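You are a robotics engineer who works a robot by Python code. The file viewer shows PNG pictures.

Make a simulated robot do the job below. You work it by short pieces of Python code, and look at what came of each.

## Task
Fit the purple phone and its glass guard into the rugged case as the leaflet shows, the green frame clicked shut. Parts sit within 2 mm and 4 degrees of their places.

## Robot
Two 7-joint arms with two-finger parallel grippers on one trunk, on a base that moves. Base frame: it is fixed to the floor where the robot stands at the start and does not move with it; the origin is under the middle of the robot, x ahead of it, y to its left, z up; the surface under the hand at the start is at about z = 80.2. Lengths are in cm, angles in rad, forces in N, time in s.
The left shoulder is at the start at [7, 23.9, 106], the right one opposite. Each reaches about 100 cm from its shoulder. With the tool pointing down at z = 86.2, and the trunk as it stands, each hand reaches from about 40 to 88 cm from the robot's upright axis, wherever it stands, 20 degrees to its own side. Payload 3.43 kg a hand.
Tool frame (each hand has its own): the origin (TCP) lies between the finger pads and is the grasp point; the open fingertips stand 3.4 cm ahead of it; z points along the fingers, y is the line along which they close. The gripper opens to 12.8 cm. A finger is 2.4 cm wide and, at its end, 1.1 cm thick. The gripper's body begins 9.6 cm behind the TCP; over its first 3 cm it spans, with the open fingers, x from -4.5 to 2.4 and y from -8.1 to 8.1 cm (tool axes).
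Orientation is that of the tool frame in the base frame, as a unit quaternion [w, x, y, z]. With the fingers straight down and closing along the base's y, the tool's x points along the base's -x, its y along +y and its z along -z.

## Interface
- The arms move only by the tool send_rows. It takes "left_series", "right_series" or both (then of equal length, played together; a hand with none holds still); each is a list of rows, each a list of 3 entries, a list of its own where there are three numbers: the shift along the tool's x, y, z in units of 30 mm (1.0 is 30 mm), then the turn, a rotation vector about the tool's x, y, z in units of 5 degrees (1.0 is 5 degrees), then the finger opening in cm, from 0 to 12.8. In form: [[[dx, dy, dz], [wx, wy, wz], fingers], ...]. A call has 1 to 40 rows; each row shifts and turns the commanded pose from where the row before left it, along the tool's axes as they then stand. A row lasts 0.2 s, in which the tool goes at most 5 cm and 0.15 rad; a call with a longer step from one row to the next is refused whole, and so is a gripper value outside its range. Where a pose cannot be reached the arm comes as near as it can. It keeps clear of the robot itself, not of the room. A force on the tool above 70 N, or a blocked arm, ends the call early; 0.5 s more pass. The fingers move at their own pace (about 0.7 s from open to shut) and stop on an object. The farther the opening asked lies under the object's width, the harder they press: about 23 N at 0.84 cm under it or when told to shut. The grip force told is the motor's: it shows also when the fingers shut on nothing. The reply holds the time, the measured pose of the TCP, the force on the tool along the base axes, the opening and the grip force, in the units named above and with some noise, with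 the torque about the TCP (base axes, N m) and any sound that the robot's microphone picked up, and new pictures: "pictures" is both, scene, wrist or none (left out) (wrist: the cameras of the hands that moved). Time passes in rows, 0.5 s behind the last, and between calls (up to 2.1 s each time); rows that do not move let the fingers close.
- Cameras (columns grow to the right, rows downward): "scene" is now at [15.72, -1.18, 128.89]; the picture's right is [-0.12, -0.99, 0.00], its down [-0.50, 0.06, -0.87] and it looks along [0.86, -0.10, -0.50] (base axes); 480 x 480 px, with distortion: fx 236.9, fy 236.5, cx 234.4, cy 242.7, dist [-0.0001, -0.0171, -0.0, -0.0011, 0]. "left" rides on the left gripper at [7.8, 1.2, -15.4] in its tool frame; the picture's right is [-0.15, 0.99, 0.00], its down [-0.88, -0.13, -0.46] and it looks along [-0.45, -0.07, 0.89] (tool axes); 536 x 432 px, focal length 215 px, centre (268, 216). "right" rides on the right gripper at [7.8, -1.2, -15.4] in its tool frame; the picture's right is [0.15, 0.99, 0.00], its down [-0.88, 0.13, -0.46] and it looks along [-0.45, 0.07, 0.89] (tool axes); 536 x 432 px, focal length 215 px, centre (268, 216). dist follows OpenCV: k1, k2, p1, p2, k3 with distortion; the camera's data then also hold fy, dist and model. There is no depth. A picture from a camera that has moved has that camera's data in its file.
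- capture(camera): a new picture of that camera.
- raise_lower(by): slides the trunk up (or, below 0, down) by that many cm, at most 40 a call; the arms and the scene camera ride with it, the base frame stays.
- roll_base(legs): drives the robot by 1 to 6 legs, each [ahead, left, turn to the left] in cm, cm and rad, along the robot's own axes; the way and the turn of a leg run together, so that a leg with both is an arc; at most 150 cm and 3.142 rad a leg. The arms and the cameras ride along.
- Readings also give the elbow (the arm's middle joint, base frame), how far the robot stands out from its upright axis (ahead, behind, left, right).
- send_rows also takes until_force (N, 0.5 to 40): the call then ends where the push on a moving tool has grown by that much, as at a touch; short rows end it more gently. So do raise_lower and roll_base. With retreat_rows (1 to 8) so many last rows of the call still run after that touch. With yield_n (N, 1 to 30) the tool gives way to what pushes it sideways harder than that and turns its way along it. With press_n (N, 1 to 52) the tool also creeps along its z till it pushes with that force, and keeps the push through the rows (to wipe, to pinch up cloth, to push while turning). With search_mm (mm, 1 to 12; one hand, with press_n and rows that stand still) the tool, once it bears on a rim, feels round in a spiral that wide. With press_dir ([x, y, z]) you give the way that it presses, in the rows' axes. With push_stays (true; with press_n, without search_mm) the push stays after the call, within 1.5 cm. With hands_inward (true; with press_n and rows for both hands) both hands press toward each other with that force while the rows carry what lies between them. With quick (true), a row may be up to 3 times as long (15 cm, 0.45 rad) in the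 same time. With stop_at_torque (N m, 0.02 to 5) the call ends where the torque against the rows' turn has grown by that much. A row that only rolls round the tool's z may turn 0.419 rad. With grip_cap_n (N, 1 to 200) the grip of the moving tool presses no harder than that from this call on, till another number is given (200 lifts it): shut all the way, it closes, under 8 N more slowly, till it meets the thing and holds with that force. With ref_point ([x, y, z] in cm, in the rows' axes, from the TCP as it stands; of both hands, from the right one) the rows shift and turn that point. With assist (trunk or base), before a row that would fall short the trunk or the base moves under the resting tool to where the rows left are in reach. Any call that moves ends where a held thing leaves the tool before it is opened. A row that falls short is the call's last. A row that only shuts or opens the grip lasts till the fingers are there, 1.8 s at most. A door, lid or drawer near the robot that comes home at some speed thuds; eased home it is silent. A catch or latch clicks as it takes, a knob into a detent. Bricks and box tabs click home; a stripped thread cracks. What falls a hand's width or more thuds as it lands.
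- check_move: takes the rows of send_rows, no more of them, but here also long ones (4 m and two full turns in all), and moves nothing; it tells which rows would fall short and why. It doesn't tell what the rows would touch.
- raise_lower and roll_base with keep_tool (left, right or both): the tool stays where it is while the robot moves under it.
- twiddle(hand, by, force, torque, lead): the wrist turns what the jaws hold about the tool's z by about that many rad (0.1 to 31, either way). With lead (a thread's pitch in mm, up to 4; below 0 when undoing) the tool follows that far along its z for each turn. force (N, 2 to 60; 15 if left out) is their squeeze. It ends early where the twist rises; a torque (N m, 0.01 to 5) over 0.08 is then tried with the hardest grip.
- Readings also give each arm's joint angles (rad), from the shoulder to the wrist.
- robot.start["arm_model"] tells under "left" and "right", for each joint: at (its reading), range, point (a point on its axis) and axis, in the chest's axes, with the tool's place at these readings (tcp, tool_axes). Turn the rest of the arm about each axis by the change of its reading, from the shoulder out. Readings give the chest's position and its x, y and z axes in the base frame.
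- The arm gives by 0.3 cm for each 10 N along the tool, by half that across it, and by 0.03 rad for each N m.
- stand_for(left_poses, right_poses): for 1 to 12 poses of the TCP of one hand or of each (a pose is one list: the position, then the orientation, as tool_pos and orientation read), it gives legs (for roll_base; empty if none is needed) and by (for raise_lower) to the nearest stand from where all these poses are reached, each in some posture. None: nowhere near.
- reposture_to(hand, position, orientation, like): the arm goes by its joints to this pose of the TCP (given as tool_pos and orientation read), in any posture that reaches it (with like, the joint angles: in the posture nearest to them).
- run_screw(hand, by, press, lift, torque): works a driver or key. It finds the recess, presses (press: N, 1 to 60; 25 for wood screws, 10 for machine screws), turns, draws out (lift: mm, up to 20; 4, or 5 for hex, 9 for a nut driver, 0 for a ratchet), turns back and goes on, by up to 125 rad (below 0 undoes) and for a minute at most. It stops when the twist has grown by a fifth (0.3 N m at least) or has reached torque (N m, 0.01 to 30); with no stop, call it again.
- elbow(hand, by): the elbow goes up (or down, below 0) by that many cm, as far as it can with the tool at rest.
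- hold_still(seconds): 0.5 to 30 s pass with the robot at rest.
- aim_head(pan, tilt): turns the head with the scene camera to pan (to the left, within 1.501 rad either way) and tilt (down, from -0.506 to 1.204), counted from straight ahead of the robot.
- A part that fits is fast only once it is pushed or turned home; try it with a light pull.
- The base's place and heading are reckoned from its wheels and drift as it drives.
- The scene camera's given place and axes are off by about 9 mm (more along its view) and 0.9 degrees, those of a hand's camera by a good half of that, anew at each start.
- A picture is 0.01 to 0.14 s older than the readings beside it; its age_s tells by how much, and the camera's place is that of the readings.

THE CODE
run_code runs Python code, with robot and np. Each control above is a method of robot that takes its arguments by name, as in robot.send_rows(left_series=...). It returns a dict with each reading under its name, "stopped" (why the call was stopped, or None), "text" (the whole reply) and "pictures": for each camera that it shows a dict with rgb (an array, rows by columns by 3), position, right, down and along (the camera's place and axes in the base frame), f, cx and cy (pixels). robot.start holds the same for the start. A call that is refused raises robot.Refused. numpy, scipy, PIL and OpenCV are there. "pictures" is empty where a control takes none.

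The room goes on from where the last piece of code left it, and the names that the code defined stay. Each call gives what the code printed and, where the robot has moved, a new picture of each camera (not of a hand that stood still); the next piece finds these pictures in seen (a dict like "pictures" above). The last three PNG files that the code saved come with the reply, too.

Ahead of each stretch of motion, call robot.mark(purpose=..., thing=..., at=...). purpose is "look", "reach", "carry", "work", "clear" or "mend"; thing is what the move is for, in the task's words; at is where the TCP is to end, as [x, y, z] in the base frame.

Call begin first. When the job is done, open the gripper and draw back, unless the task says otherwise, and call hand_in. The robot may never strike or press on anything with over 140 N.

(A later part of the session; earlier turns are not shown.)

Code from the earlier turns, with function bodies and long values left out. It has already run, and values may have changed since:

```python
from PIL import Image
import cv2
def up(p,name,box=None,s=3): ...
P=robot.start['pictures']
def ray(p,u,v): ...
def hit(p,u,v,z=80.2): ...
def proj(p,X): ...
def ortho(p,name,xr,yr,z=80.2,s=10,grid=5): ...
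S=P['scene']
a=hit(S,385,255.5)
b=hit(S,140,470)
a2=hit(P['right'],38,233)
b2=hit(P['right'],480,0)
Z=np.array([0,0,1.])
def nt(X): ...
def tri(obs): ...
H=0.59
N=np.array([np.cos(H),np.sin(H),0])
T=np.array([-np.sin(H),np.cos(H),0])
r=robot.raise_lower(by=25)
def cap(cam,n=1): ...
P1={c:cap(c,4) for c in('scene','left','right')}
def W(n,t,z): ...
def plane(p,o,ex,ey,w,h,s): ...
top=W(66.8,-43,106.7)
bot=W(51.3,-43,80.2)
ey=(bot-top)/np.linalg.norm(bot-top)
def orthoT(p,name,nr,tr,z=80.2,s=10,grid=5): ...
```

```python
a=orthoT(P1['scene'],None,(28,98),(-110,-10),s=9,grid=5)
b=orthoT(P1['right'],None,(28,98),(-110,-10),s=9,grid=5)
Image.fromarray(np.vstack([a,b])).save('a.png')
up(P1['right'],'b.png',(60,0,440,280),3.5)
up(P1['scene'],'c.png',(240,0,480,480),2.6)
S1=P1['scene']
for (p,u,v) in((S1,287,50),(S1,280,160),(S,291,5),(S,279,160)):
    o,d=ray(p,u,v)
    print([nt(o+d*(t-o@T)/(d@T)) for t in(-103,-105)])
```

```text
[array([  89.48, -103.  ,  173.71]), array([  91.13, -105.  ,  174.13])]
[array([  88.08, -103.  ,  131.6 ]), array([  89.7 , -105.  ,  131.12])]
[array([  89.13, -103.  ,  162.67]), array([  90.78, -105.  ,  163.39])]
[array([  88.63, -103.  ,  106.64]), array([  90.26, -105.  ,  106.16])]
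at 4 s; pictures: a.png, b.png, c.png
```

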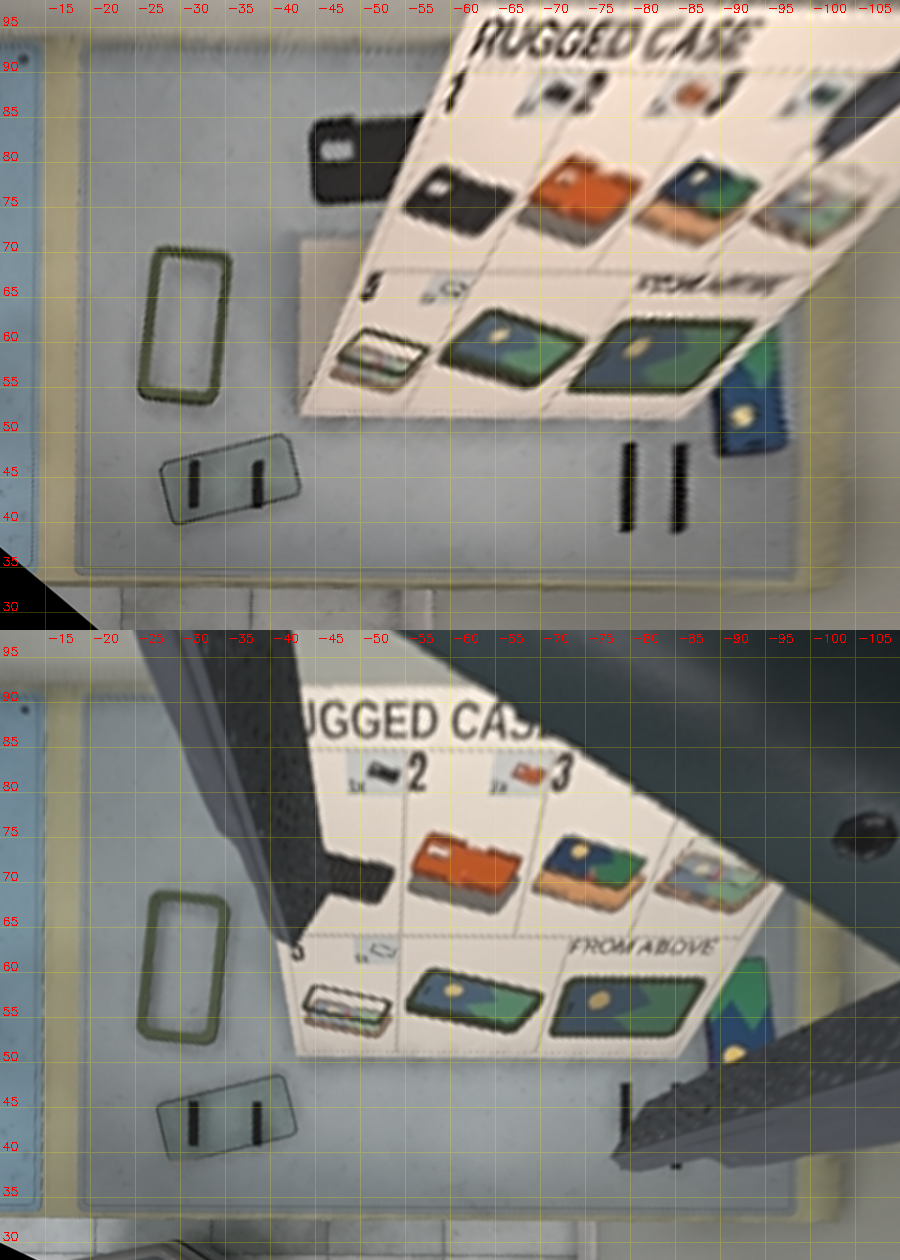

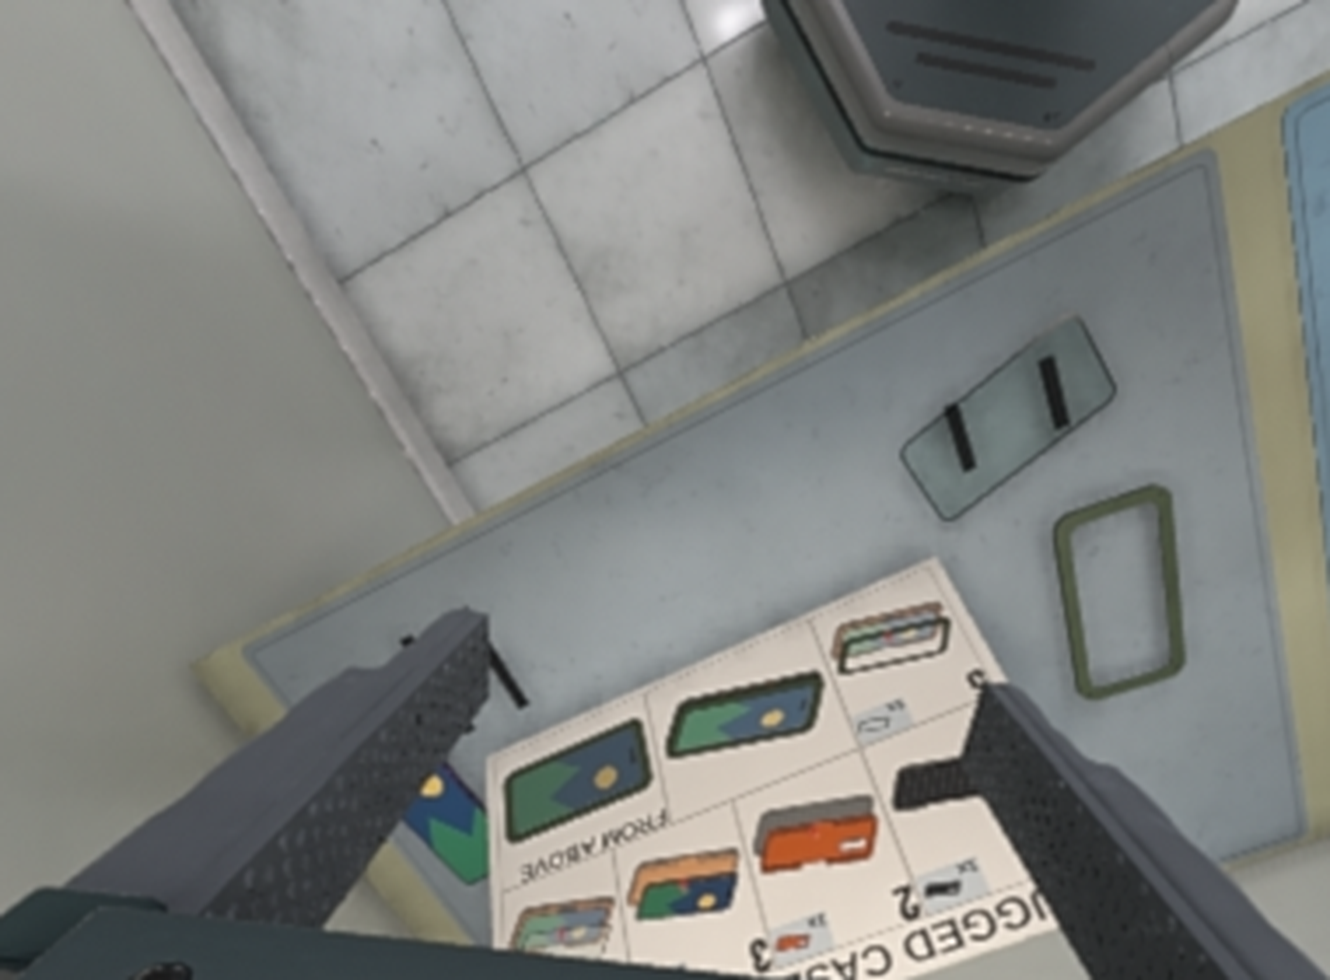

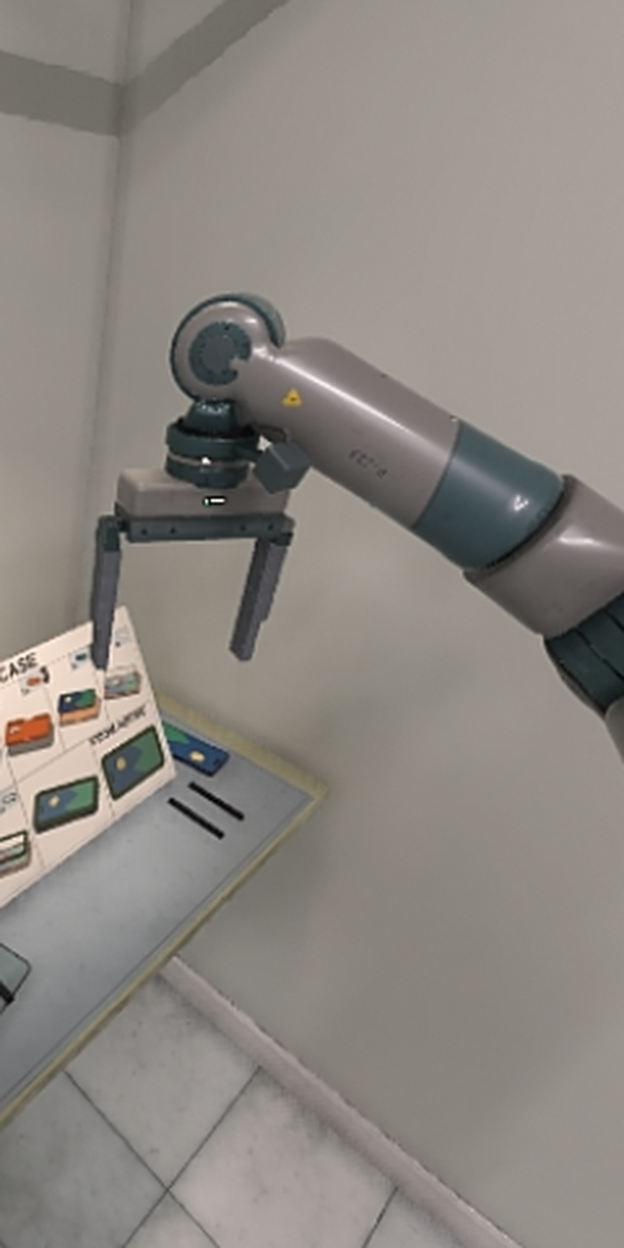

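```python
a=orthoT(P['left'],None,(28,98),(-110,-10),s=9,grid=5)
b=orthoT(P1['left'],None,(28,98),(-110,-10),s=9,grid=5)
Image.fromarray(np.vstack([a,b])).save('a.png')
from scipy.spatial.transform import Rotation as Ro
from scipy.optimize import least_squares
AM=robot.start['arm_model']
def q2R(q): return Ro.from_quat([q[1],q[2],q[3],q[0]]).as_matrix()
def R2q(R):
    q=Ro.from_matrix(R).as_quat(); return [float(q[3]),float(q[0]),float(q[1]),float(q[2])]
def fk(hand,q,cp,cR):
    m=AM[hand]; R=np.eye(3); t=np.zeros(3); pts=[]; axs=[]
    for i in range(7):
        p=np.array(m['point'][i]); a=np.array(m['axis'][i]); a=a/np.linalg.norm(a)
        pts.append(R@p+t); axs.append(R@a)
        Ri=Ro.from_rotvec(a*(q[i]-m['at'][i])).as_matrix()
        t=R@(p-Ri@p)+t; R=R@Ri
    tcp=R@np.array(m['tcp'])+t; Rt=R@np.array(m['tool_axes']).T
    return cp+cR@tcp, cR@Rt, cp+np.array(pts)@cR.T, np.array(axs)@cR.T
last=r
cp=np.array(r['chest position']); cR=np.array(r['chest axes']).T
for h in('left','right'):
    X,R,pts,axs=fk(h,r[h+'_joint angles'],cp,cR); print(X,R.round(3),pts.round(1))
    print(np.linalg.norm(pts[3]-pts[1]),np.linalg.norm(pts[5]-pts[3]),np.linalg.norm(pts[5]-pts[1]))
    for q4 in(0.035,0.3,0.6,1,2,2.5):
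        q=list(r[h+'_joint angles']); q[3]=q4; pts=fk(h,q,cp,cR)[2]; print(q4,np.linalg.norm(pts[5]-pts[1]))
```

```text
[ 69.35399915  28.28590099 129.44851249] [[-1.    -0.001  0.002]
 [-0.001  1.    -0.   ]
 [-0.002 -0.    -1.   ]] [[  7.2  16.3 130.8]
 [  7.2  23.9 130.8]
 [ 17.8  31.1 132.7]
 [ 43.8  45.1 138.5]
 [ 53.4  41.5 143.2]
 [ 69.3  28.3 153. ]
 [ 69.3  28.3 147.5]]
42.96524664484624 33.823365426454984 66.06639484819108
0.035 76.6087650200106
0.3 76.63581052418505
0.6 75.06931128005203
1 70.41111045527383
2 47.46762898173495
2.5 31.551048724855153
[ 62.9266469  -24.40401202 125.77018305] [[-1.    -0.     0.004]
 [-0.     1.     0.   ]
 [-0.004  0.    -1.   ]] [[  7.2 -16.3 130.8]
 [  7.2 -23.9 130.8]
 [ 17.4 -31.7 131.6]
 [ 43.  -47.5 134.7]
 [ 51.1 -41.4 139.5]
 [ 62.8 -24.4 149.4]
 [ 62.8 -24.4 143.9]]
42.96791610872827 33.81519053647415 58.599450309264206
0.035 76.60391627765847
0.3 76.6298155453309
0.6 75.06220979300504
1 70.40289569640504
2 47.45891315001102
2.5 31.54397261938573
at 4 s; pictures: a.png
```

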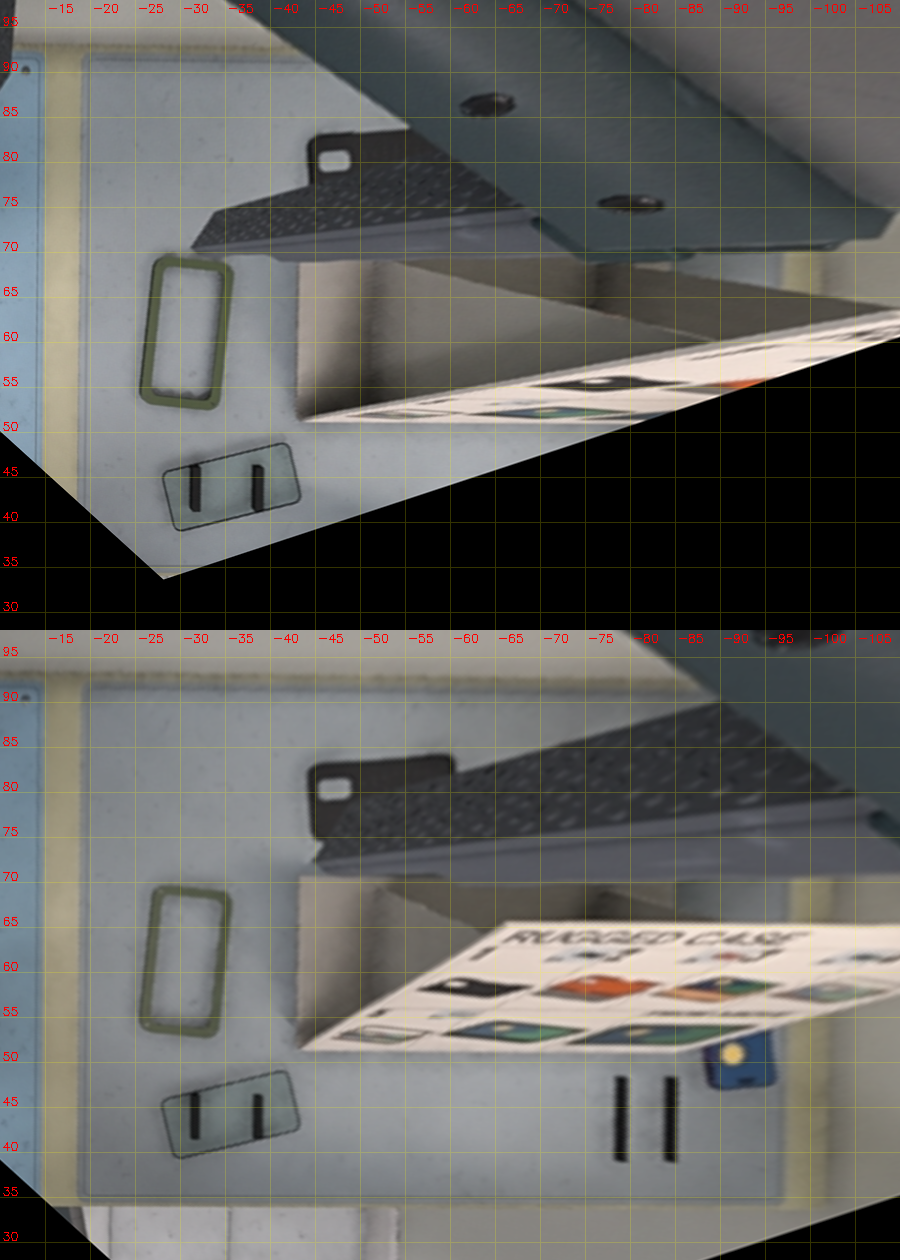

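```python
robot.mark(purpose="look",thing="table edge and free work place",at=[63.4,-24.3,125.5])
r=robot.aim_head(pan=-0.55,tilt=1.1)
print(r['text'])
up(r['pictures']['scene'],'a.png',None,2)
```

```text
clock: 5.2
left_tool_pos: [69.77, 28.34, 129.11]
left_orientation: [0.0, 0.001, 1.0, 0.001]
left_ft_force: [-0.2, -0.8, 1.5]
left_moment: [0.0, -0.03, -0.01]
left_width: 12.79
left_finger_force: 0.0
left_joint angles: [1.752, 0.588, -1.25, 1.251, 1.585, -2.016, 0.691]
left_elbow: [43.79, 45.07, 138.61]
right_tool_pos: [63.36, -24.37, 125.52]
right_orientation: [-0.001, 0.0, 1.0, 0.0]
right_ft_force: [-0.2, -0.2, 0.7]
right_moment: [0.02, 0.01, 0.0]
right_width: 12.8
right_finger_force: 0.1
right_joint angles: [1.644, 0.651, -1.169, 1.59, -1.499, 2.014, -2.176]
right_elbow: [42.71, -47.4, 135.2]
trunk travel left (down, up): [-79.0, 15.0]
robot x, y, heading: [0.19, 0.17, -0.001]
stands out: [75.6, 29.9, 53.5, 56.0]
chest position: [0.72, -0.01, 130.78]
chest axes: [[1.0, 0.0, -0.0048], [0.0, 1.0, 0.0], [0.0048, 0.0, 1.0]]
head pan, tilt: [-0.55, 1.101]
at 5 s; pictures: scene, a.png
```

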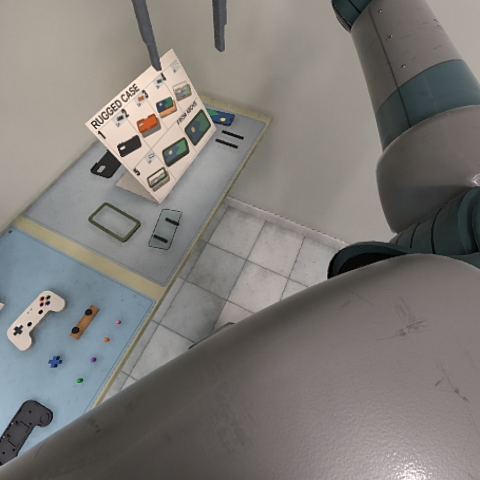

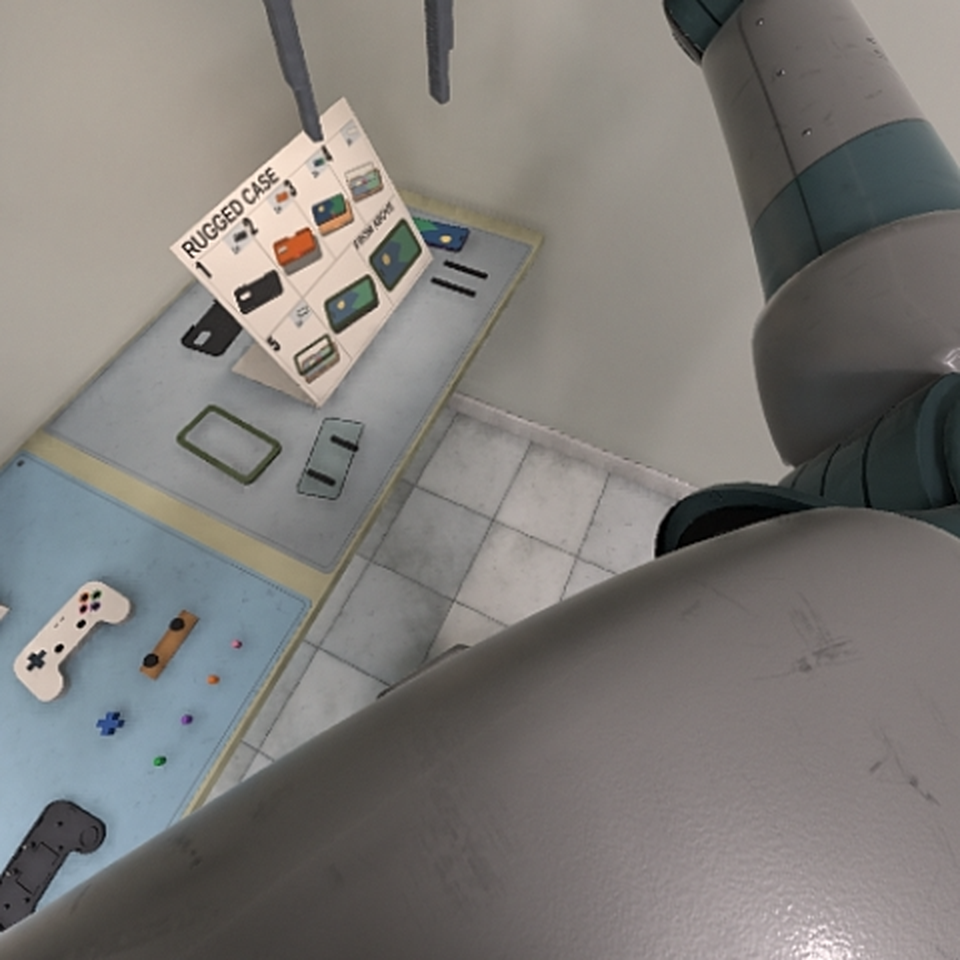

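```python
P2={'scene':cap('scene',3)}
def leg_to(n,t,head,r):
    x,y,h=r['robot x, y, heading']; d=W(n,t,0)[:2]-np.array([x,y]); th=head-h
    a=-(h+th/2); v=np.array([[np.cos(a),-np.sin(a)],[np.sin(a),np.cos(a)]])@d
    if abs(th)>1e-4: v=v/(2*np.sin(th/2)/th)
    return [float(v[0]),float(v[1]),float(th)]
lg=leg_to(9,-30,H,r); print(lg)
robot.mark(purpose="reach",thing="rugged case's black back shell",at=[float(v) for v in W(72.2,-54.5,125.5)])
r=robot.roll_base(legs=[lg]); last=r
print(r['text']); print(nt(np.array(r['right_tool_pos'])))
```

```text
[17.366938232548417, -26.571284060806043, 0.591]
clock: 8.1
left_tool_pos: [66.41, 42.27, 129.33]
left_orientation: [-0.001, -0.288, 0.958, 0.0]
left_ft_force: [1.0, -0.8, -0.4]
left_moment: [0.01, -0.05, 0.0]
left_width: 12.79
left_finger_force: 0.1
left_joint angles: [1.752, 0.588, -1.25, 1.253, 1.587, -2.016, 0.693]
left_elbow: [35.17, 42.03, 138.52]
right_tool_pos: [90.29, -5.16, 125.61]
right_orientation: [-0.001, -0.289, 0.957, 0.0]
right_ft_force: [0.0, -0.2, 0.9]
right_moment: [0.02, 0.0, 0.01]
right_width: 12.8
right_finger_force: 0.1
right_joint angles: [1.644, 0.651, -1.169, 1.59, -1.499, 2.014, -2.176]
right_elbow: [85.9, -36.01, 134.98]
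trunk travel left (down, up): [-78.9, 15.1]
robot x, y, heading: [23.66, -19.94, 0.584]
stands out: [75.4, 29.9, 53.5, 56.0]
chest position: [24.61, -19.45, 131.0]
chest axes: [[0.8335, 0.5525, -0.0044], [-0.5526, 0.8335, -0.0002], [0.0036, 0.0025, 1.0]]
head pan, tilt: [-0.55, 1.101]
[ 72.15 -54.52 125.61]
at 8 s; pictures: scene, right, left
```

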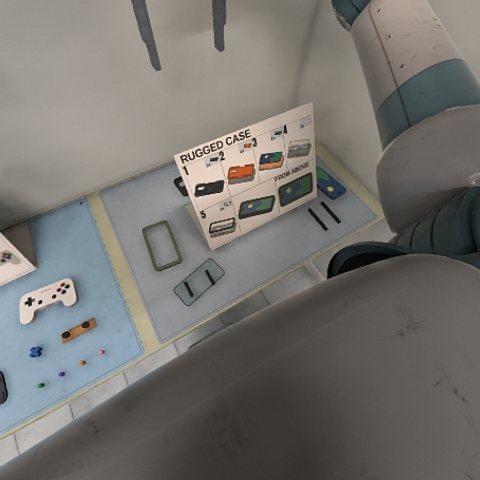

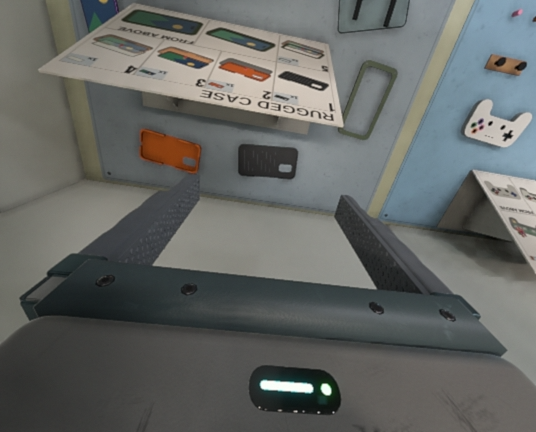

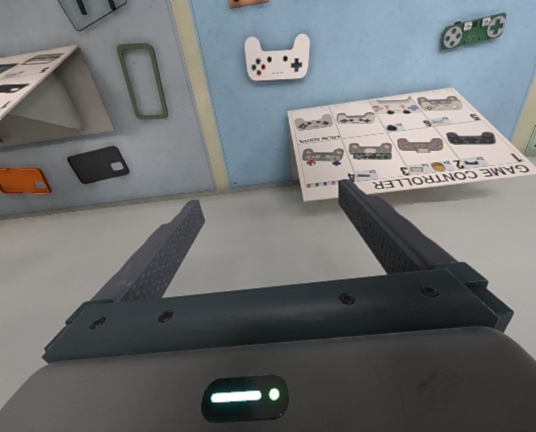

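```python
P3={c:cap(c,4) for c in('scene','left','right')}; r3=r
orthoT(P3['right'],'a.png',(40,98),(-110,-15),s=14,grid=5)
top=W(66.3,-43,106.5); bot=W(51,-43,80.2); ey=(bot-top)/np.linalg.norm(bot-top)
Image.fromarray(plane(P3['right'],top+2*T-2*ey,-T,ey,47,35,26)).save('b.png')
def gam(im,g=0.55): return (255*(im/255.)**g).astype(np.uint8)
Image.fromarray(gam(orthoT(P3['right'],None,(70,90),(-90,-40),s=26,grid=0))).save('c.png')
```

```text
at 8 s; pictures: a.png, b.png, c.png
```

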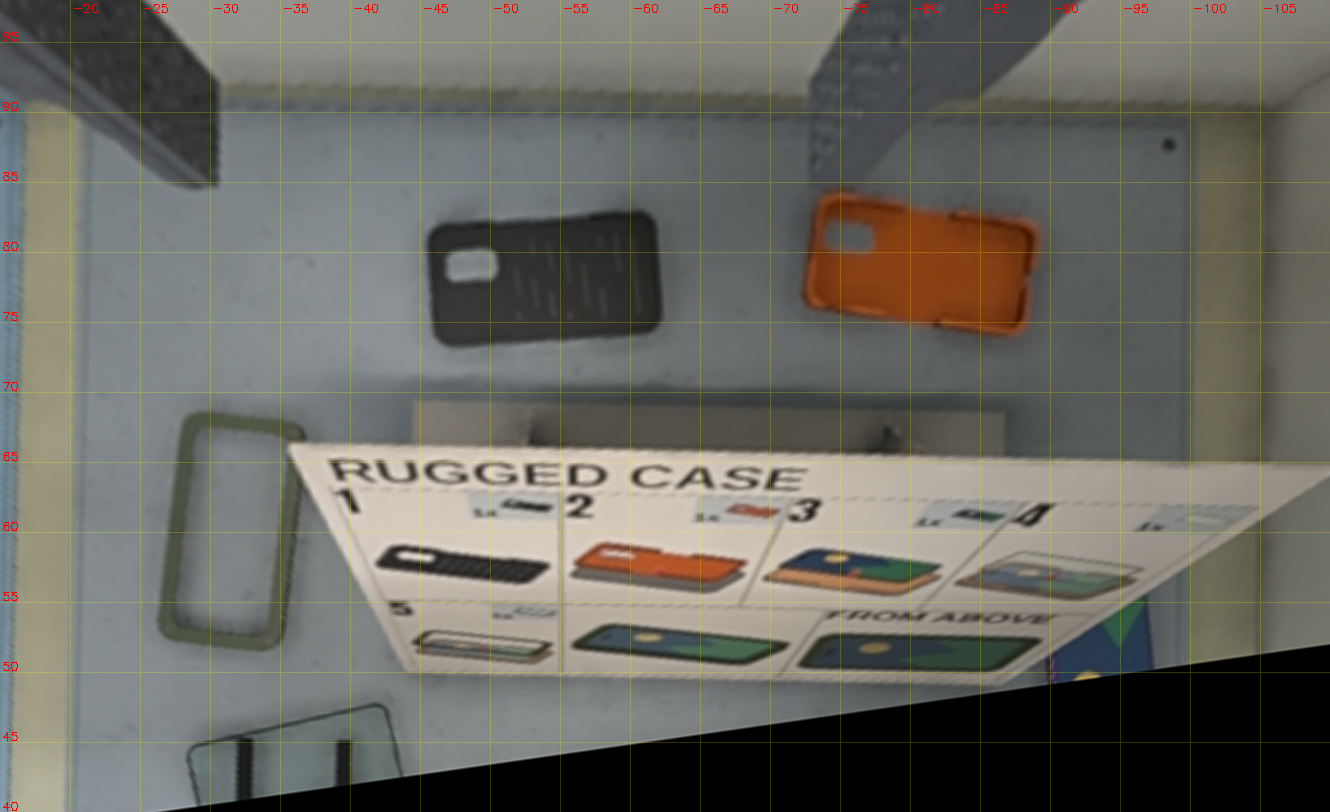

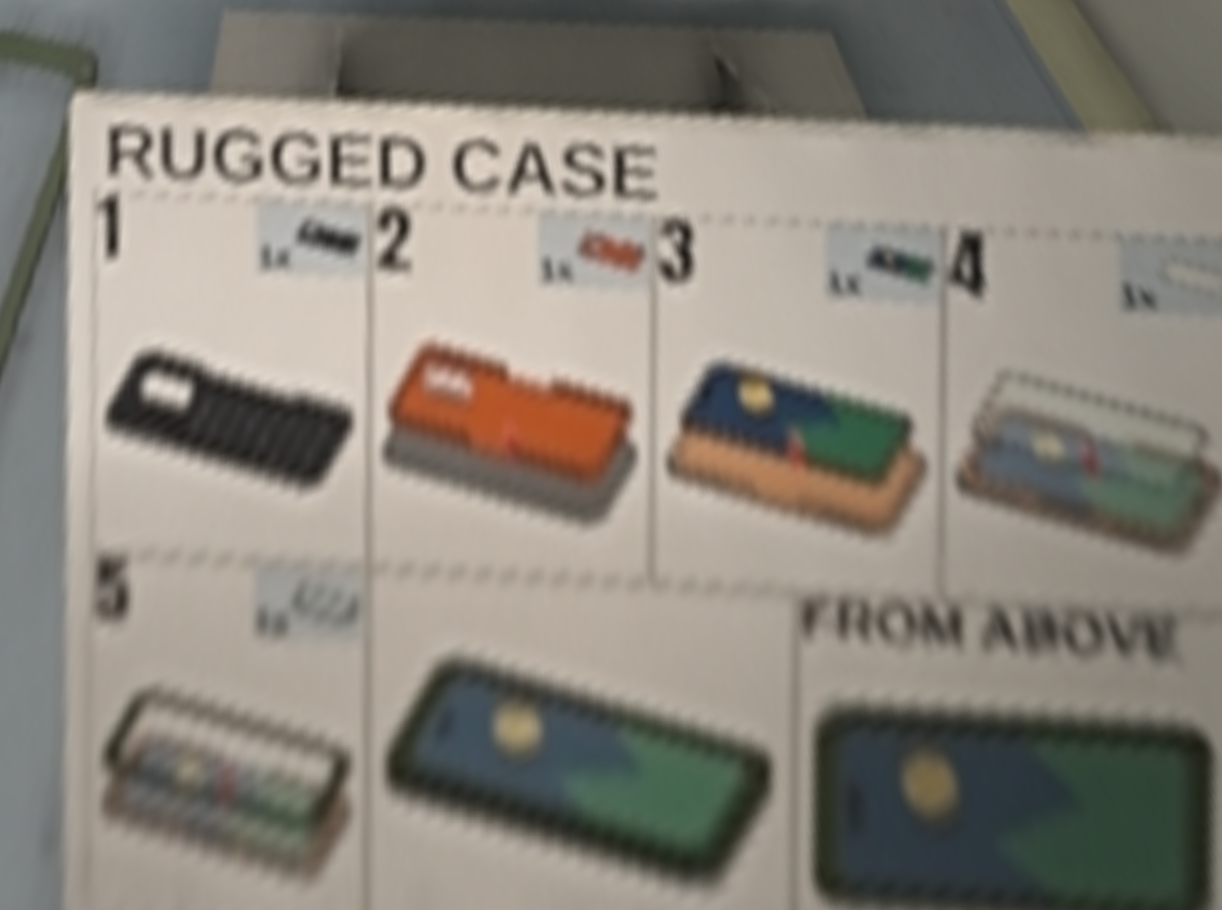

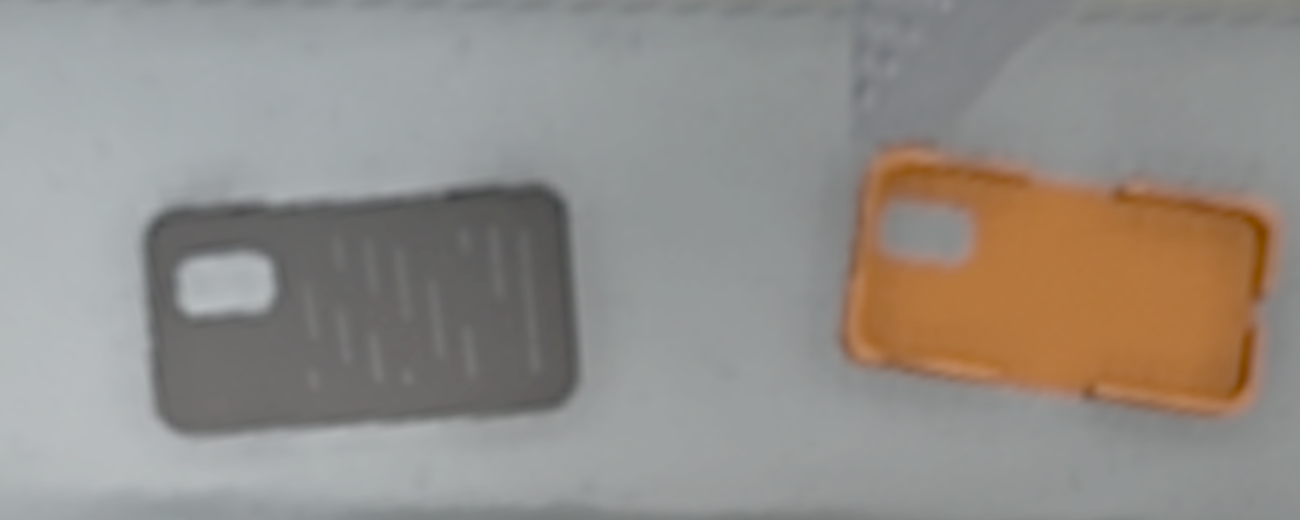

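```python
from scipy.spatial.transform import Slerp
from scipy.interpolate import CubicSpline, PchipInterpolator
MT=np.stack([N,T,Z],1)   # table -> base
def Rtool(yaw_deg):
    a=np.radians(yaw_deg); x=np.cos(a)*N+np.sin(a)*T; z=-Z
    return np.stack([x,np.cross(z,x),z],1)
def yaw_of(R): return np.degrees(np.arctan2(R[:,0]@T,R[:,0]@N))
def state(hand='right',n=4):
    rs=[robot.capture(camera=hand) for i in range(n)]
    ps=[q['pictures'][hand] for q in rs]
    p=dict(ps[-1]); p['f32']=np.mean([q['rgb'].astype(np.float32) for q in ps],0); p['rgb']=p['f32'].round().astype(np.uint8)
    for k in('position','right','down','along'): p[k]=np.mean([q[k] for q in ps],0)
    return rs,p
rs,p=state('right',3)
print(rs[0].keys()); print(rs[0]['text'])
for q in rs: print({k:v for k,v in q['pictures']['right'].items() if k!='rgb'})
def make_rows(p0,R0,poses,fing):
    rows=[];p,R=p0,R0
    for (p1,R1),f in zip(poses,fing):
        d=R.T@(p1-p)/3.0; w=Ro.from_matrix(R.T@R1).as_rotvec()/np.radians(5)
        rows.append([[float(v) for v in d],[float(v) for v in w],float(f)]); p,R=p1,R1
    return rows
p0=np.array(last['right_tool_pos']); R0=q2R(last['right_orientation'])
rows=make_rows(p0,R0,[(W(78.5,-64,103),Rtool(85)),(W(79.3,-78.5,92),Rtool(81.5)),(W(79.3,-78.5,83.8),Rtool(81.5))],[11,11,11])
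c=robot.check_move(right_series=rows); print(c)
```

```text
dict_keys(['stopped', 'text', 'taken', 'pictures'])
taken
{'position': array([ 84.43, -10.44, 140.92]), 'right': array([-0.6683,  0.7439,  0.001 ]), 'down': array([0.663 , 0.595 , 0.4543]), 'along': array([ 0.3373,  0.3043, -0.8908]), 'f': 215.1, 'cx': 268.0, 'cy': 216.0, 'age_s': 0.111}
{'position': array([ 84.43, -10.44, 140.92]), 'right': array([-0.6683,  0.7439,  0.001 ]), 'down': array([0.663 , 0.595 , 0.4543]), 'along': array([ 0.3373,  0.3043, -0.8908]), 'f': 215.1, 'cx': 268.0, 'cy': 216.0, 'age_s': 0.111}
{'position': array([ 84.43, -10.44, 140.92]), 'right': array([-0.6683,  0.7439,  0.001 ]), 'down': array([0.663 , 0.595 , 0.4543]), 'along': array([ 0.3373,  0.3043, -0.8908]), 'f': 215.1, 'cx': 268.0, 'cy': 216.0, 'age_s': 0.111}
{'stopped': None, 'text': 'every row is in reach', 'every row is in reach': '', 'pictures': {}}
at 8 s; pictures: scene
```

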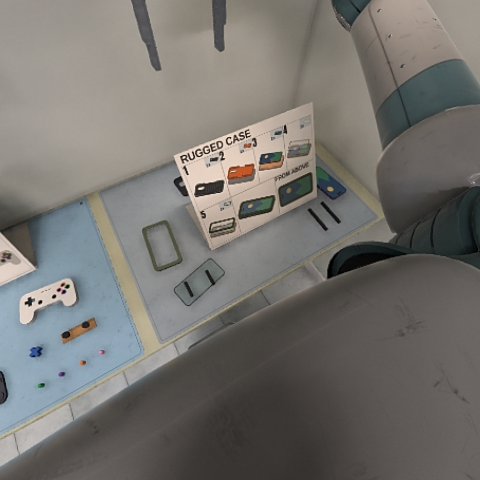

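```python
def camR(p): 
    M=np.stack([p['right'],p['down'],p['along']],1); U,_,Vt=np.linalg.svd(M); return U@Vt
for rr,pp in((robot.start,P['right']),(r3,P3['right'])):
    Rt=q2R(rr['right_orientation']); print((Rt.T@(pp['position']-np.array(rr['right_tool_pos']))).round(3),(Rt.T@camR(pp)).T.round(4))
def chest(r): return np.array(r['chest position']),np.array(r['chest axes']).T
def swivel(pts,hand):
    s,e,w=pts[1],pts[3],pts[5]; u=(w-s)/np.linalg.norm(w-s); out=np.cross(u,Z); out/=np.linalg.norm(out)
    upv=np.cross(out,u)
    if hand=='left': out=-out
    return np.degrees(np.arctan2((e-s)@upv,(e-s)@out))
def ik(hand,X,R,sw,q0,cp,cR):
    def f(q):
        x,Rt,pts,_=fk(hand,q,cp,cR)
        return np.r_[x-X,30*Ro.from_matrix(Rt.T@R).as_rotvec(),0.2*(swivel(pts,hand)-sw)]
    rg=np.array(AM[hand]['range']); s=least_squares(f,np.clip(q0,rg[:,0]+1e-3,rg[:,1]-1e-3),bounds=(rg[:,0],rg[:,1]))
    return s.x,np.linalg.norm(s.fun)
LF=np.array([W(50.0+15.9*a+0.017*(t+44),t,80.2+26.5*a) for a in np.linspace(0,1,30) for t in np.linspace(-44,-86.6,44)])
def clear(hand,q,cp,cR):
    x,Rt,pts,axs=fk(hand,q,cp,cR)
    a=np.linspace(0,1,15)[:,None]
    C=np.vstack([pts[5]+(pts[4]-pts[5])*a,pts[4]+(pts[3]-pts[4])*a,pts[3]+(pts[2]-pts[3])*a]); rad=np.r_[np.full(15,4.2),np.linspace(4.5,8.5,15),np.linspace(8.5,6,15)]
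    dl=(np.linalg.norm(C[:,None]-LF[None],axis=2).min(1)-rad).min()
    dw=(C@T-rad+105).min()
    return dict(leaf=round(dl,1),wall=round(dw,1),elbow=nt(pts[3]),sw=round(swivel(pts,hand)))
cp,cR=chest(last); q0=np.array(last['right_joint angles']); print(clear('right',q0,cp,cR))
for name,X,R in(('shell',W(78.2,-54,83.8),Rtool(94)),('liner',W(79.3,-78.5,83.8),Rtool(81.5)),('phone',W(52.5,-93.5,83.8),Rtool(186)),('glass',W(43,-36,84.3),Rtool(103)),('frame',W(60,-31.5,83.8),Rtool(174))):
    for dz in(0,6):
      for sw in(-40,-15,0,25,50):
        q,e=ik('right',X,R,sw,q0+np.array([-.5,0,0,0,0,-.5,1]),cp+dz*Z,cR); print(name,dz,sw,round(e,2),q.round(2),clear('right',q,cp+dz*Z,cR))
```

```text
1.06  0.51 -1.27  1.23 -2.    1.45 -0.97] {'leaf': np.float64(-1.5), 'wall': np.float64(24.2), 'elbow': array([ 50.24, -72.26, 112.75]), 'sw': -15}
shell 0 0 0.0 [ 1.21  0.53 -1.57  1.23 -1.81  1.29 -0.92] {'leaf': np.float64(1.0), 'wall': np.float64(23.6), 'elbow': array([ 51.99, -72.91, 117.35]), 'sw': 0}
shell 0 25 0.0 [ 1.45  0.48 -2.07  1.23 -1.48  1.02 -0.89] {'leaf': np.float64(4.4), 'wall': np.float64(25.4), 'elbow': array([ 54.84, -71.14, 124.85]), 'sw': 25}
shell 0 50 0.0 [ 1.63  0.33 -2.52  1.23 -1.08  0.75 -1.  ] {'leaf': np.float64(6.3), 'wall': np.float64(30.4), 'elbow': array([ 57.17, -66.15, 130.94]), 'sw': 50}
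shell 6 -40 0.0 [ 0.8   0.36 -0.81  1.09 -2.38  1.56 -1.18] {'leaf': np.float64(-3.0), 'wall': np.float64(29.7), 'elbow': array([ 47.02, -66.78, 110.28]), 'sw': -40}
shell 6 -15 0.0 [ 0.99  0.46 -1.28  1.09 -2.04  1.35 -1.03] {'leaf': np.float64(-0.2), 'wall': np.float64(26.3), 'elbow': array([ 49.79, -70.15, 116.1 ]), 'sw': -15}
shell 6 0 0.0 [ 1.13  0.48 -1.57  1.09 -1.84  1.21 -0.98] {'leaf': np.float64(1.9), 'wall': np.float64(25.8), 'elbow': array([ 51.66, -70.73, 120.03]), 'sw': 0}
shell 6 25 0.0 [ 1.34  0.43 -2.05  1.09 -1.49  0.96 -0.95] {'leaf': np.float64(4.8), 'wall': np.float64(27.3), 'elbow': array([ 54.72, -69.17, 126.44]), 'sw': 25}
shell 6 50 0.0 [ 1.5   0.3  -2.5   1.09 -1.07  0.72 -1.05] {'leaf': np.float64(6.4), 'wall': np.float64(31.8), 'elbow': array([ 57.22, -64.74, 131.65]), 'sw': 50}
liner 0 -40 0.0 [ 0.87  0.59 -0.59  0.89 -2.33  1.57 -1.42] {'leaf': np.float64(-3.2), 'wall': np.float64(20.2), 'elbow': array([ 45.62, -76.33, 109.52]), 'sw': -40}
liner 0 -15 0.0 [ 1.02  0.7  -1.09  0.89 -1.96  1.4  -1.3 ] {'leaf': np.float64(-1.0), 'wall': np.float64(17.1), 'elbow': array([ 46.22, -79.43, 114.36]), 'sw': -15}
liner 0 0 0.0 [ 1.15  0.73 -1.41  0.89 -1.74  1.28 -1.27] {'leaf': np.float64(0.6), 'wall': np.float64(16.2), 'elbow': array([ 47.11, -80.26, 117.62]), 'sw': 0}
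liner 0 25 0.0 [ 1.37  0.71 -1.96  0.89 -1.35  1.07 -1.27] {'leaf': np.float64(3.2), 'wall': np.float64(16.7), 'elbow': array([ 49.29, -79.77, 122.94]), 'sw': 25}
liner 0 50 0.0 [ 1.54  0.61 -2.47  0.89 -0.91  0.88 -1.38] {'leaf': np.float64(5.3), 'wall': np.float64(19.5), 'elbow': array([ 51.97, -77.04, 127.27]), 'sw': 50}
liner 6 -40 0.0 [ 0.86  0.53 -0.61  0.71 -2.35  1.43 -1.49] {'leaf': np.float64(-1.4), 'wall': np.float64(22.3), 'elbow': array([ 46.54, -73.92, 114.46]), 'sw': -40}
liner 6 -15 0.0 [ 0.98  0.61 -1.09  0.71 -1.97  1.29 -1.4 ] {'leaf': np.float64(0.4), 'wall': np.float64(20.2), 'elbow': array([ 47.24, -76.33, 117.96]), 'sw': -15}
liner 6 0 0.0 [ 1.07  0.64 -1.39  0.71 -1.74  1.19 -1.37] {'leaf': np.float64(1.7), 'wall': np.float64(19.5), 'elbow': array([ 48.08, -77.02, 120.33]), 'sw': 0}
liner 6 25 0.0 [ 1.24  0.63 -1.9   0.71 -1.33  1.03 -1.37] {'leaf': np.float64(3.7), 'wall': np.float64(19.7), 'elbow': array([ 49.99, -76.77, 124.19]), 'sw': 25}
liner 6 50 0.0 [ 1.37  0.56 -2.4   0.71 -0.87  0.88 -1.47] {'leaf': np.float64(5.3), 'wall': np.float64(21.7), 'elbow': array([ 52.22, -74.82, 127.32]), 'sw': 50}
phone 0 -40 6.47 [-0.02  1.04 -0.04  1.7  -2.17  1.59 -3.  ] {'leaf': np.float64(7.6), 'wall': np.float64(5.7), 'elbow': array([ 18.78, -90.76, 109.28]), 'sw': -19}
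phone 0 -15 3.51 [ 0.02  1.19 -0.23  1.67 -2.03  1.41 -3.  ] {'leaf': np.float64(8.0), 'wall': np.float64(3.2), 'elbow': array([ 19.3 , -93.33, 114.47]), 'sw': -6}
phone 0 0 2.11 [ 0.13  1.3  -0.47  1.64 -1.92  1.27 -3.  ] {'leaf': np.float64(8.3), 'wall': np.float64(1.8), 'elbow': array([ 20.44, -94.68, 118.51]), 'sw': 4}
phone 0 25 0.72 [ 1.15  1.41 -1.75  1.6  -1.69  0.98 -3.  ] {'leaf': np.float64(8.7), 'wall': np.float64(0.8), 'elbow': array([ 24.57, -95.69, 126.51]), 'sw': 25}
phone 0 50 2.09 [ 1.77  1.3  -2.57  1.58 -1.53  0.77 -3.  ] {'leaf': np.float64(8.2), 'wall': np.float64(1.8), 'elbow': array([ 29.12, -94.75, 130.89]), 'sw': 41}
phone 6 -40 7.17 [ 0.    1.   -0.15  1.61 -2.24  1.47 -3.  ] {'leaf': np.float64(7.6), 'wall': np.float64(6.9), 'elbow': array([ 19.09, -89.63, 113.49]), 'sw': -16}
phone 6 -15 4.14 [ 0.06  1.13 -0.37  1.57 -2.09  1.31 -3.  ] {'leaf': np.float64(8.0), 'wall': np.float64(4.3), 'elbow': array([ 20.07, -92.17, 118.09]), 'sw': -4}
phone 6 0 2.66 [ 0.18  1.22 -0.6   1.55 -1.98  1.18 -3.  ] {'leaf': np.float64(8.3), 'wall': np.float64(3.0), 'elbow': array([ 21.44, -93.53, 121.56]), 'sw': 6}
phone 6 25 1.05 [ 0.83  1.33 -1.5   1.5  -1.75  0.92 -3.  ] {'leaf': np.float64(8.7), 'wall': np.float64(1.7), 'elbow': array([ 25.73, -94.77, 128.35]), 'sw': 26}
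phone 6 50 0.79 [ 1.6   1.22 -2.57  1.5  -1.49  0.61 -3.  ] {'leaf': np.float64(8.8), 'wall': np.float64(3.0), 'elbow': array([ 32.38, -93.49, 134.8 ]), 'sw': 49}
glass 0 -40 0.0 [ 0.58  0.41 -1.25  2.25 -2.41  1.95 -0.28] {'leaf': np.float64(9.5), 'wall': np.float64(28.5), 'elbow': array([ 39.01, -67.97,  97.63]), 'sw': -40}
glass 0 -15 0.0 [ 0.95  0.44 -1.68  2.25 -2.23  1.64  0.01] {'leaf': np.float64(6.5), 'wall': np.float64(27.1), 'elbow': array([ 48.49, -69.37, 107.61]), 'sw': -15}
glass 0 0 0.0 [ 1.18  0.39 -1.93  2.25 -2.18  1.43  0.16] {'leaf': np.float64(6.0), 'wall': np.float64(28.9), 'elbow': array([ 53.11, -67.62, 114.33]), 'sw': 0}
glass 0 25 0.0 [ 1.49  0.22 -2.29  2.25 -2.15  1.08  0.41] {'leaf': np.float64(11.3), 'wall': np.float64(35.7), 'elbow': array([ 58.02, -60.79, 125.32]), 'sw': 25}
glass 0 50 0.24 [ 1.7  -0.04 -2.57  2.25 -2.23  0.75  0.71] {'leaf': np.float64(15.0), 'wall': np.float64(45.6), 'elbow': array([ 58.77, -50.74, 133.97]), 'sw': 49}
glass 6 -40 0.0 [ 0.51  0.42 -1.29  2.13 -2.51  1.82 -0.37] {'leaf': np.float64(14.1), 'wall': np.float64(27.8), 'elbow': array([ 36.46, -68.7 , 102.31]), 'sw': -40}
glass 6 -15 0.0 [ 0.88  0.44 -1.73  2.13 -2.34  1.54 -0.05] {'leaf': np.float64(10.1), 'wall': np.float64(27.0), 'elbow': array([ 46.49, -69.48, 111.13]), 'sw': -15}
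glass 6 0 0.0 [ 1.09  0.39 -1.98  2.13 -2.28  1.36  0.12] {'leaf': np.float64(8.9), 'wall': np.float64(29.1), 'elbow': array([ 51.54, -67.41, 117.07]), 'sw': 0}
glass 6 25 0.0 [ 1.38  0.2  -2.35  2.13 -2.24  1.04  0.4 ] {'leaf': np.float64(12.5), 'wall': np.float64(36.3), 'elbow': array([ 57.25, -60.17, 126.78]), 'sw': 25}
glass 6 50 1.36 [ 1.54  0.01 -2.57  2.13 -2.27  0.8   0.63] {'leaf': np.float64(14.6), 'wall': np.float64(44.0), 'elbow': array([ 58.78, -52.52, 133.14]), 'sw': 43}
frame 0 -40 0.0 [ 0.75  0.25 -1.12  1.74 -2.35  1.83 -1.84] {'leaf': np.float64(3.5), 'wall': np.float64(35.0), 'elbow': array([ 45.79, -61.53, 101.05]), 'sw': -40}
frame 0 -15 0.0 [ 1.05  0.32 -1.53  1.74 -2.08  1.53 -1.62] {'leaf': np.float64(3.0), 'wall': np.float64(32.2), 'elbow': array([ 52.13, -64.27, 110.25]), 'sw': -15}
frame 0 0 0.0 [ 1.23  0.3  -1.78  1.74 -1.95  1.34 -1.52] {'leaf': np.float64(3.3), 'wall': np.float64(32.8), 'elbow': array([ 55.19, -63.73, 116.45]), 'sw': 0}
frame 0 25 0.0 [ 1.51  0.19 -2.17  1.74 -1.76  0.98 -1.41] {'leaf': np.float64(5.1), 'wall': np.float64(37.2), 'elbow': array([ 58.39, -59.32, 126.57]), 'sw': 25}
frame 0 50 0.0 [ 1.72 -0.02 -2.51  1.74 -1.55  0.62 -1.36] {'leaf': np.float64(7.8), 'wall': np.float64(45.2), 'elbow': array([ 58.74, -51.29, 134.8 ]), 'sw': 50}
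frame 6 -40 0.0 [ 0.69  0.24 -1.16  1.63 -2.42  1.71 -1.9 ] {'leaf': np.float64(4.8), 'wall': np.float64(35.3), 'elbow': array([ 43.96, -61.2 , 105.25]), 'sw': -40}
frame 6 -15 0.0 [ 0.97  0.3  -1.57  1.63 -2.15  1.44 -1.67] {'leaf': np.float64(4.1), 'wall': np.float64(33.1), 'elbow': array([ 50.65, -63.43, 113.51]), 'sw': -15}
frame 6 0 0.0 [ 1.15  0.28 -1.82  1.63 -2.02  1.26 -1.56] {'leaf': np.float64(4.1), 'wall': np.float64(33.8), 'elbow': array([ 54.02, -62.68, 119.08]), 'sw': 0}
frame 6 25 0.0 [ 1.41  0.16 -2.21  1.63 -1.82  0.93 -1.43] {'leaf': np.float64(5.6), 'wall': np.float64(38.4), 'elbow': array([ 57.83, -58.11, 128.17]), 'sw': 25}
frame 6 50 0.0 [ 1.6  -0.05 -2.56  1.63 -1.61  0.58 -1.36] {'leaf': np.float64(7.9), 'wall': np.float64(45.7), 'elbow': array([ 58.8 , -50.2 , 135.56]), 'sw': 50}
at 8 s; pictures: none, as the robot has not moved
```

```python
def pose(r,hand='right'): return np.array(r[hand+'_tool_pos']),q2R(r[hand+'_orientation'])
def plan(p0,R0,wps,vmax=4.0,wmax=0.13,nmin=3):
    Ps=np.array([p0]+[w[0] for w in wps]); Rs=[R0]+[w[1] for w in wps]
    seg=[max(np.linalg.norm(Ps[i+1]-Ps[i])/vmax,Ro.from_matrix(Rs[i].T@Rs[i+1]).magnitude()/wmax,1e-3) for i in range(len(wps))]
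    s=np.r_[0,np.cumsum(seg)]
    sp=PchipInterpolator(s,Ps) ; sl=Slerp(s,Ro.from_matrix(np.array(Rs)))
    n=max(nmin,int(np.ceil(s[-1]))+2)
    while True:
        k=np.arange(n)+0.5; v=np.minimum(1,np.minimum(k/2.5,(n-k)/3.0)); u=np.minimum(np.cumsum(v)/v.sum()*s[-1],s[-1])
        poses=[(sp(x),sl([x]).as_matrix()[0]) for x in u]
        A=[(p0,R0)]+poses
        if max(np.linalg.norm(A[i+1][0]-A[i][0]) for i in range(n))<min(4.9,vmax*1.25) and max(Ro.from_matrix(A[i][1].T@A[i+1][1]).magnitude() for i in range(n))<0.148: return poses
        n+=1
def brief(r,hand='right'):
    p,R=pose(r,hand); cp,cR=chest(r)
    print('stop:',r['stopped'],'| tcp',nt(p),'yaw %.2f'%yaw_of(R),'tilt',(np.degrees(MT.T@R[:,2])[:2]).round(2),'| F',nt(np.array(r[hand+'_ft_force'])),'M',nt(np.array(r[hand+'_moment'])),'| w',r[hand+'_width'],'gf',r[hand+'_finger_force'])
    c=clear(hand,r[hand+'_joint angles'],cp,cR)
    print('   q',r[hand+'_joint angles'],'leaf %.1f wall %.1f sw %d'%(c['leaf'],c['wall'],c['sw']),c['elbow'],'chest z',cp[2],'t',r['clock'])
    std=('clock','left_','right_','trunk','robot x','stands','chest','head')
    for l in r['text'].split('\n'):
        if not l.startswith(std) or 'mean' in l: print('   >>',l)
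def go(wps,f,hand='right',vmax=4.0,wmax=0.13,nmin=3,start=None,**kw):
    global last
    p0,R0=start if start else pose(last,hand)
    poses=plan(p0,R0,wps,vmax,wmax,nmin)
    rows=make_rows(p0,R0,poses,[f]*len(poses))
    assert len(rows)<=40,len(rows)
    last=robot.send_rows(**{hand+'_series':rows},**kw); brief(last,hand); return last
V={}
def snap(name,hand='right',n=6):
    rs,p=state(hand,n); p['r']=last; V[name]=p; return p
snap('v0')
L=lambda X:[float(v) for v in X]
robot.mark(purpose="reach",thing="rugged case's orange liner",at=L(W(79,-68,102)))
go([(W(79,-68,102),Rtool(82))],11.0);
```

```text
stop: None | tcp [ 79.1  -68.09 102.03] yaw 82.18 tilt [ 0.26 -0.01] | F [ 0.28 -0.31 -0.1 ] M [-0.02 -0.01  0.01] | w 10.98 gf 0.0
   q [1.494, 0.801, -1.571, 1.347, -1.618, 1.497, -0.89] leaf 16.1 wall 14.1 sw 1 [ 47.93 -82.41 128.38] chest z 130.83 t 12.5
   >> right joints allow a turn about the tool's z of: [3.84, -2.094]
at 12 s; pictures: scene, right
```

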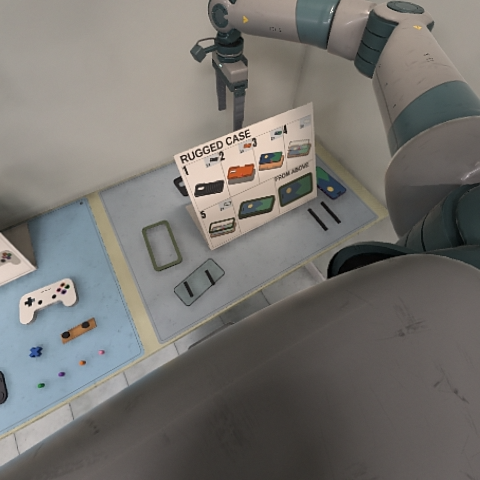

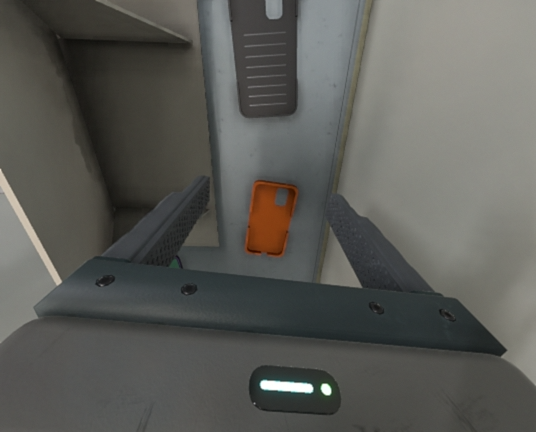

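```python
p=snap('v1')
Image.fromarray(gam(orthoT(p,None,(66,94),(-94,-44),s=26,grid=5),0.7)).save('a.png')
q=dict(p); q['rgb']=gam(p['rgb'],0.7); up(q,'b.png',(200,0,340,270),5)
for k in V:
    pp=V[k]; rr=pp['r']; Rt=q2R(rr['right_orientation']); print((Rt.T@(pp['position']-np.array(rr['right_tool_pos']))).round(3),(Rt.T@camR(pp)).T.round(4))
rr,pp=robot.start,P['right'];Rt=q2R(rr['right_orientation']); print((Rt.T@(pp['position']-np.array(rr['right_tool_pos']))).round(3),(Rt.T@camR(pp)).T.round(4))
```

```text
[  7.832  -1.145 -15.296] [[ 1.449e-01  9.895e-01 -2.000e-04]
 [-8.806e-01  1.288e-01 -4.559e-01]
 [-4.511e-01  6.620e-02  8.900e-01]]
[  7.86   -1.299 -15.303] [[ 1.471e-01  9.891e-01 -2.000e-04]
 [-8.798e-01  1.308e-01 -4.571e-01]
 [-4.521e-01  6.740e-02  8.894e-01]]
[  7.631  -1.17  -15.415] [[ 1.463e-01  9.892e-01 -5.000e-04]
 [-8.799e-01  1.299e-01 -4.570e-01]
 [-4.520e-01  6.730e-02  8.895e-01]]
at 12 s; pictures: a.png, b.png
```

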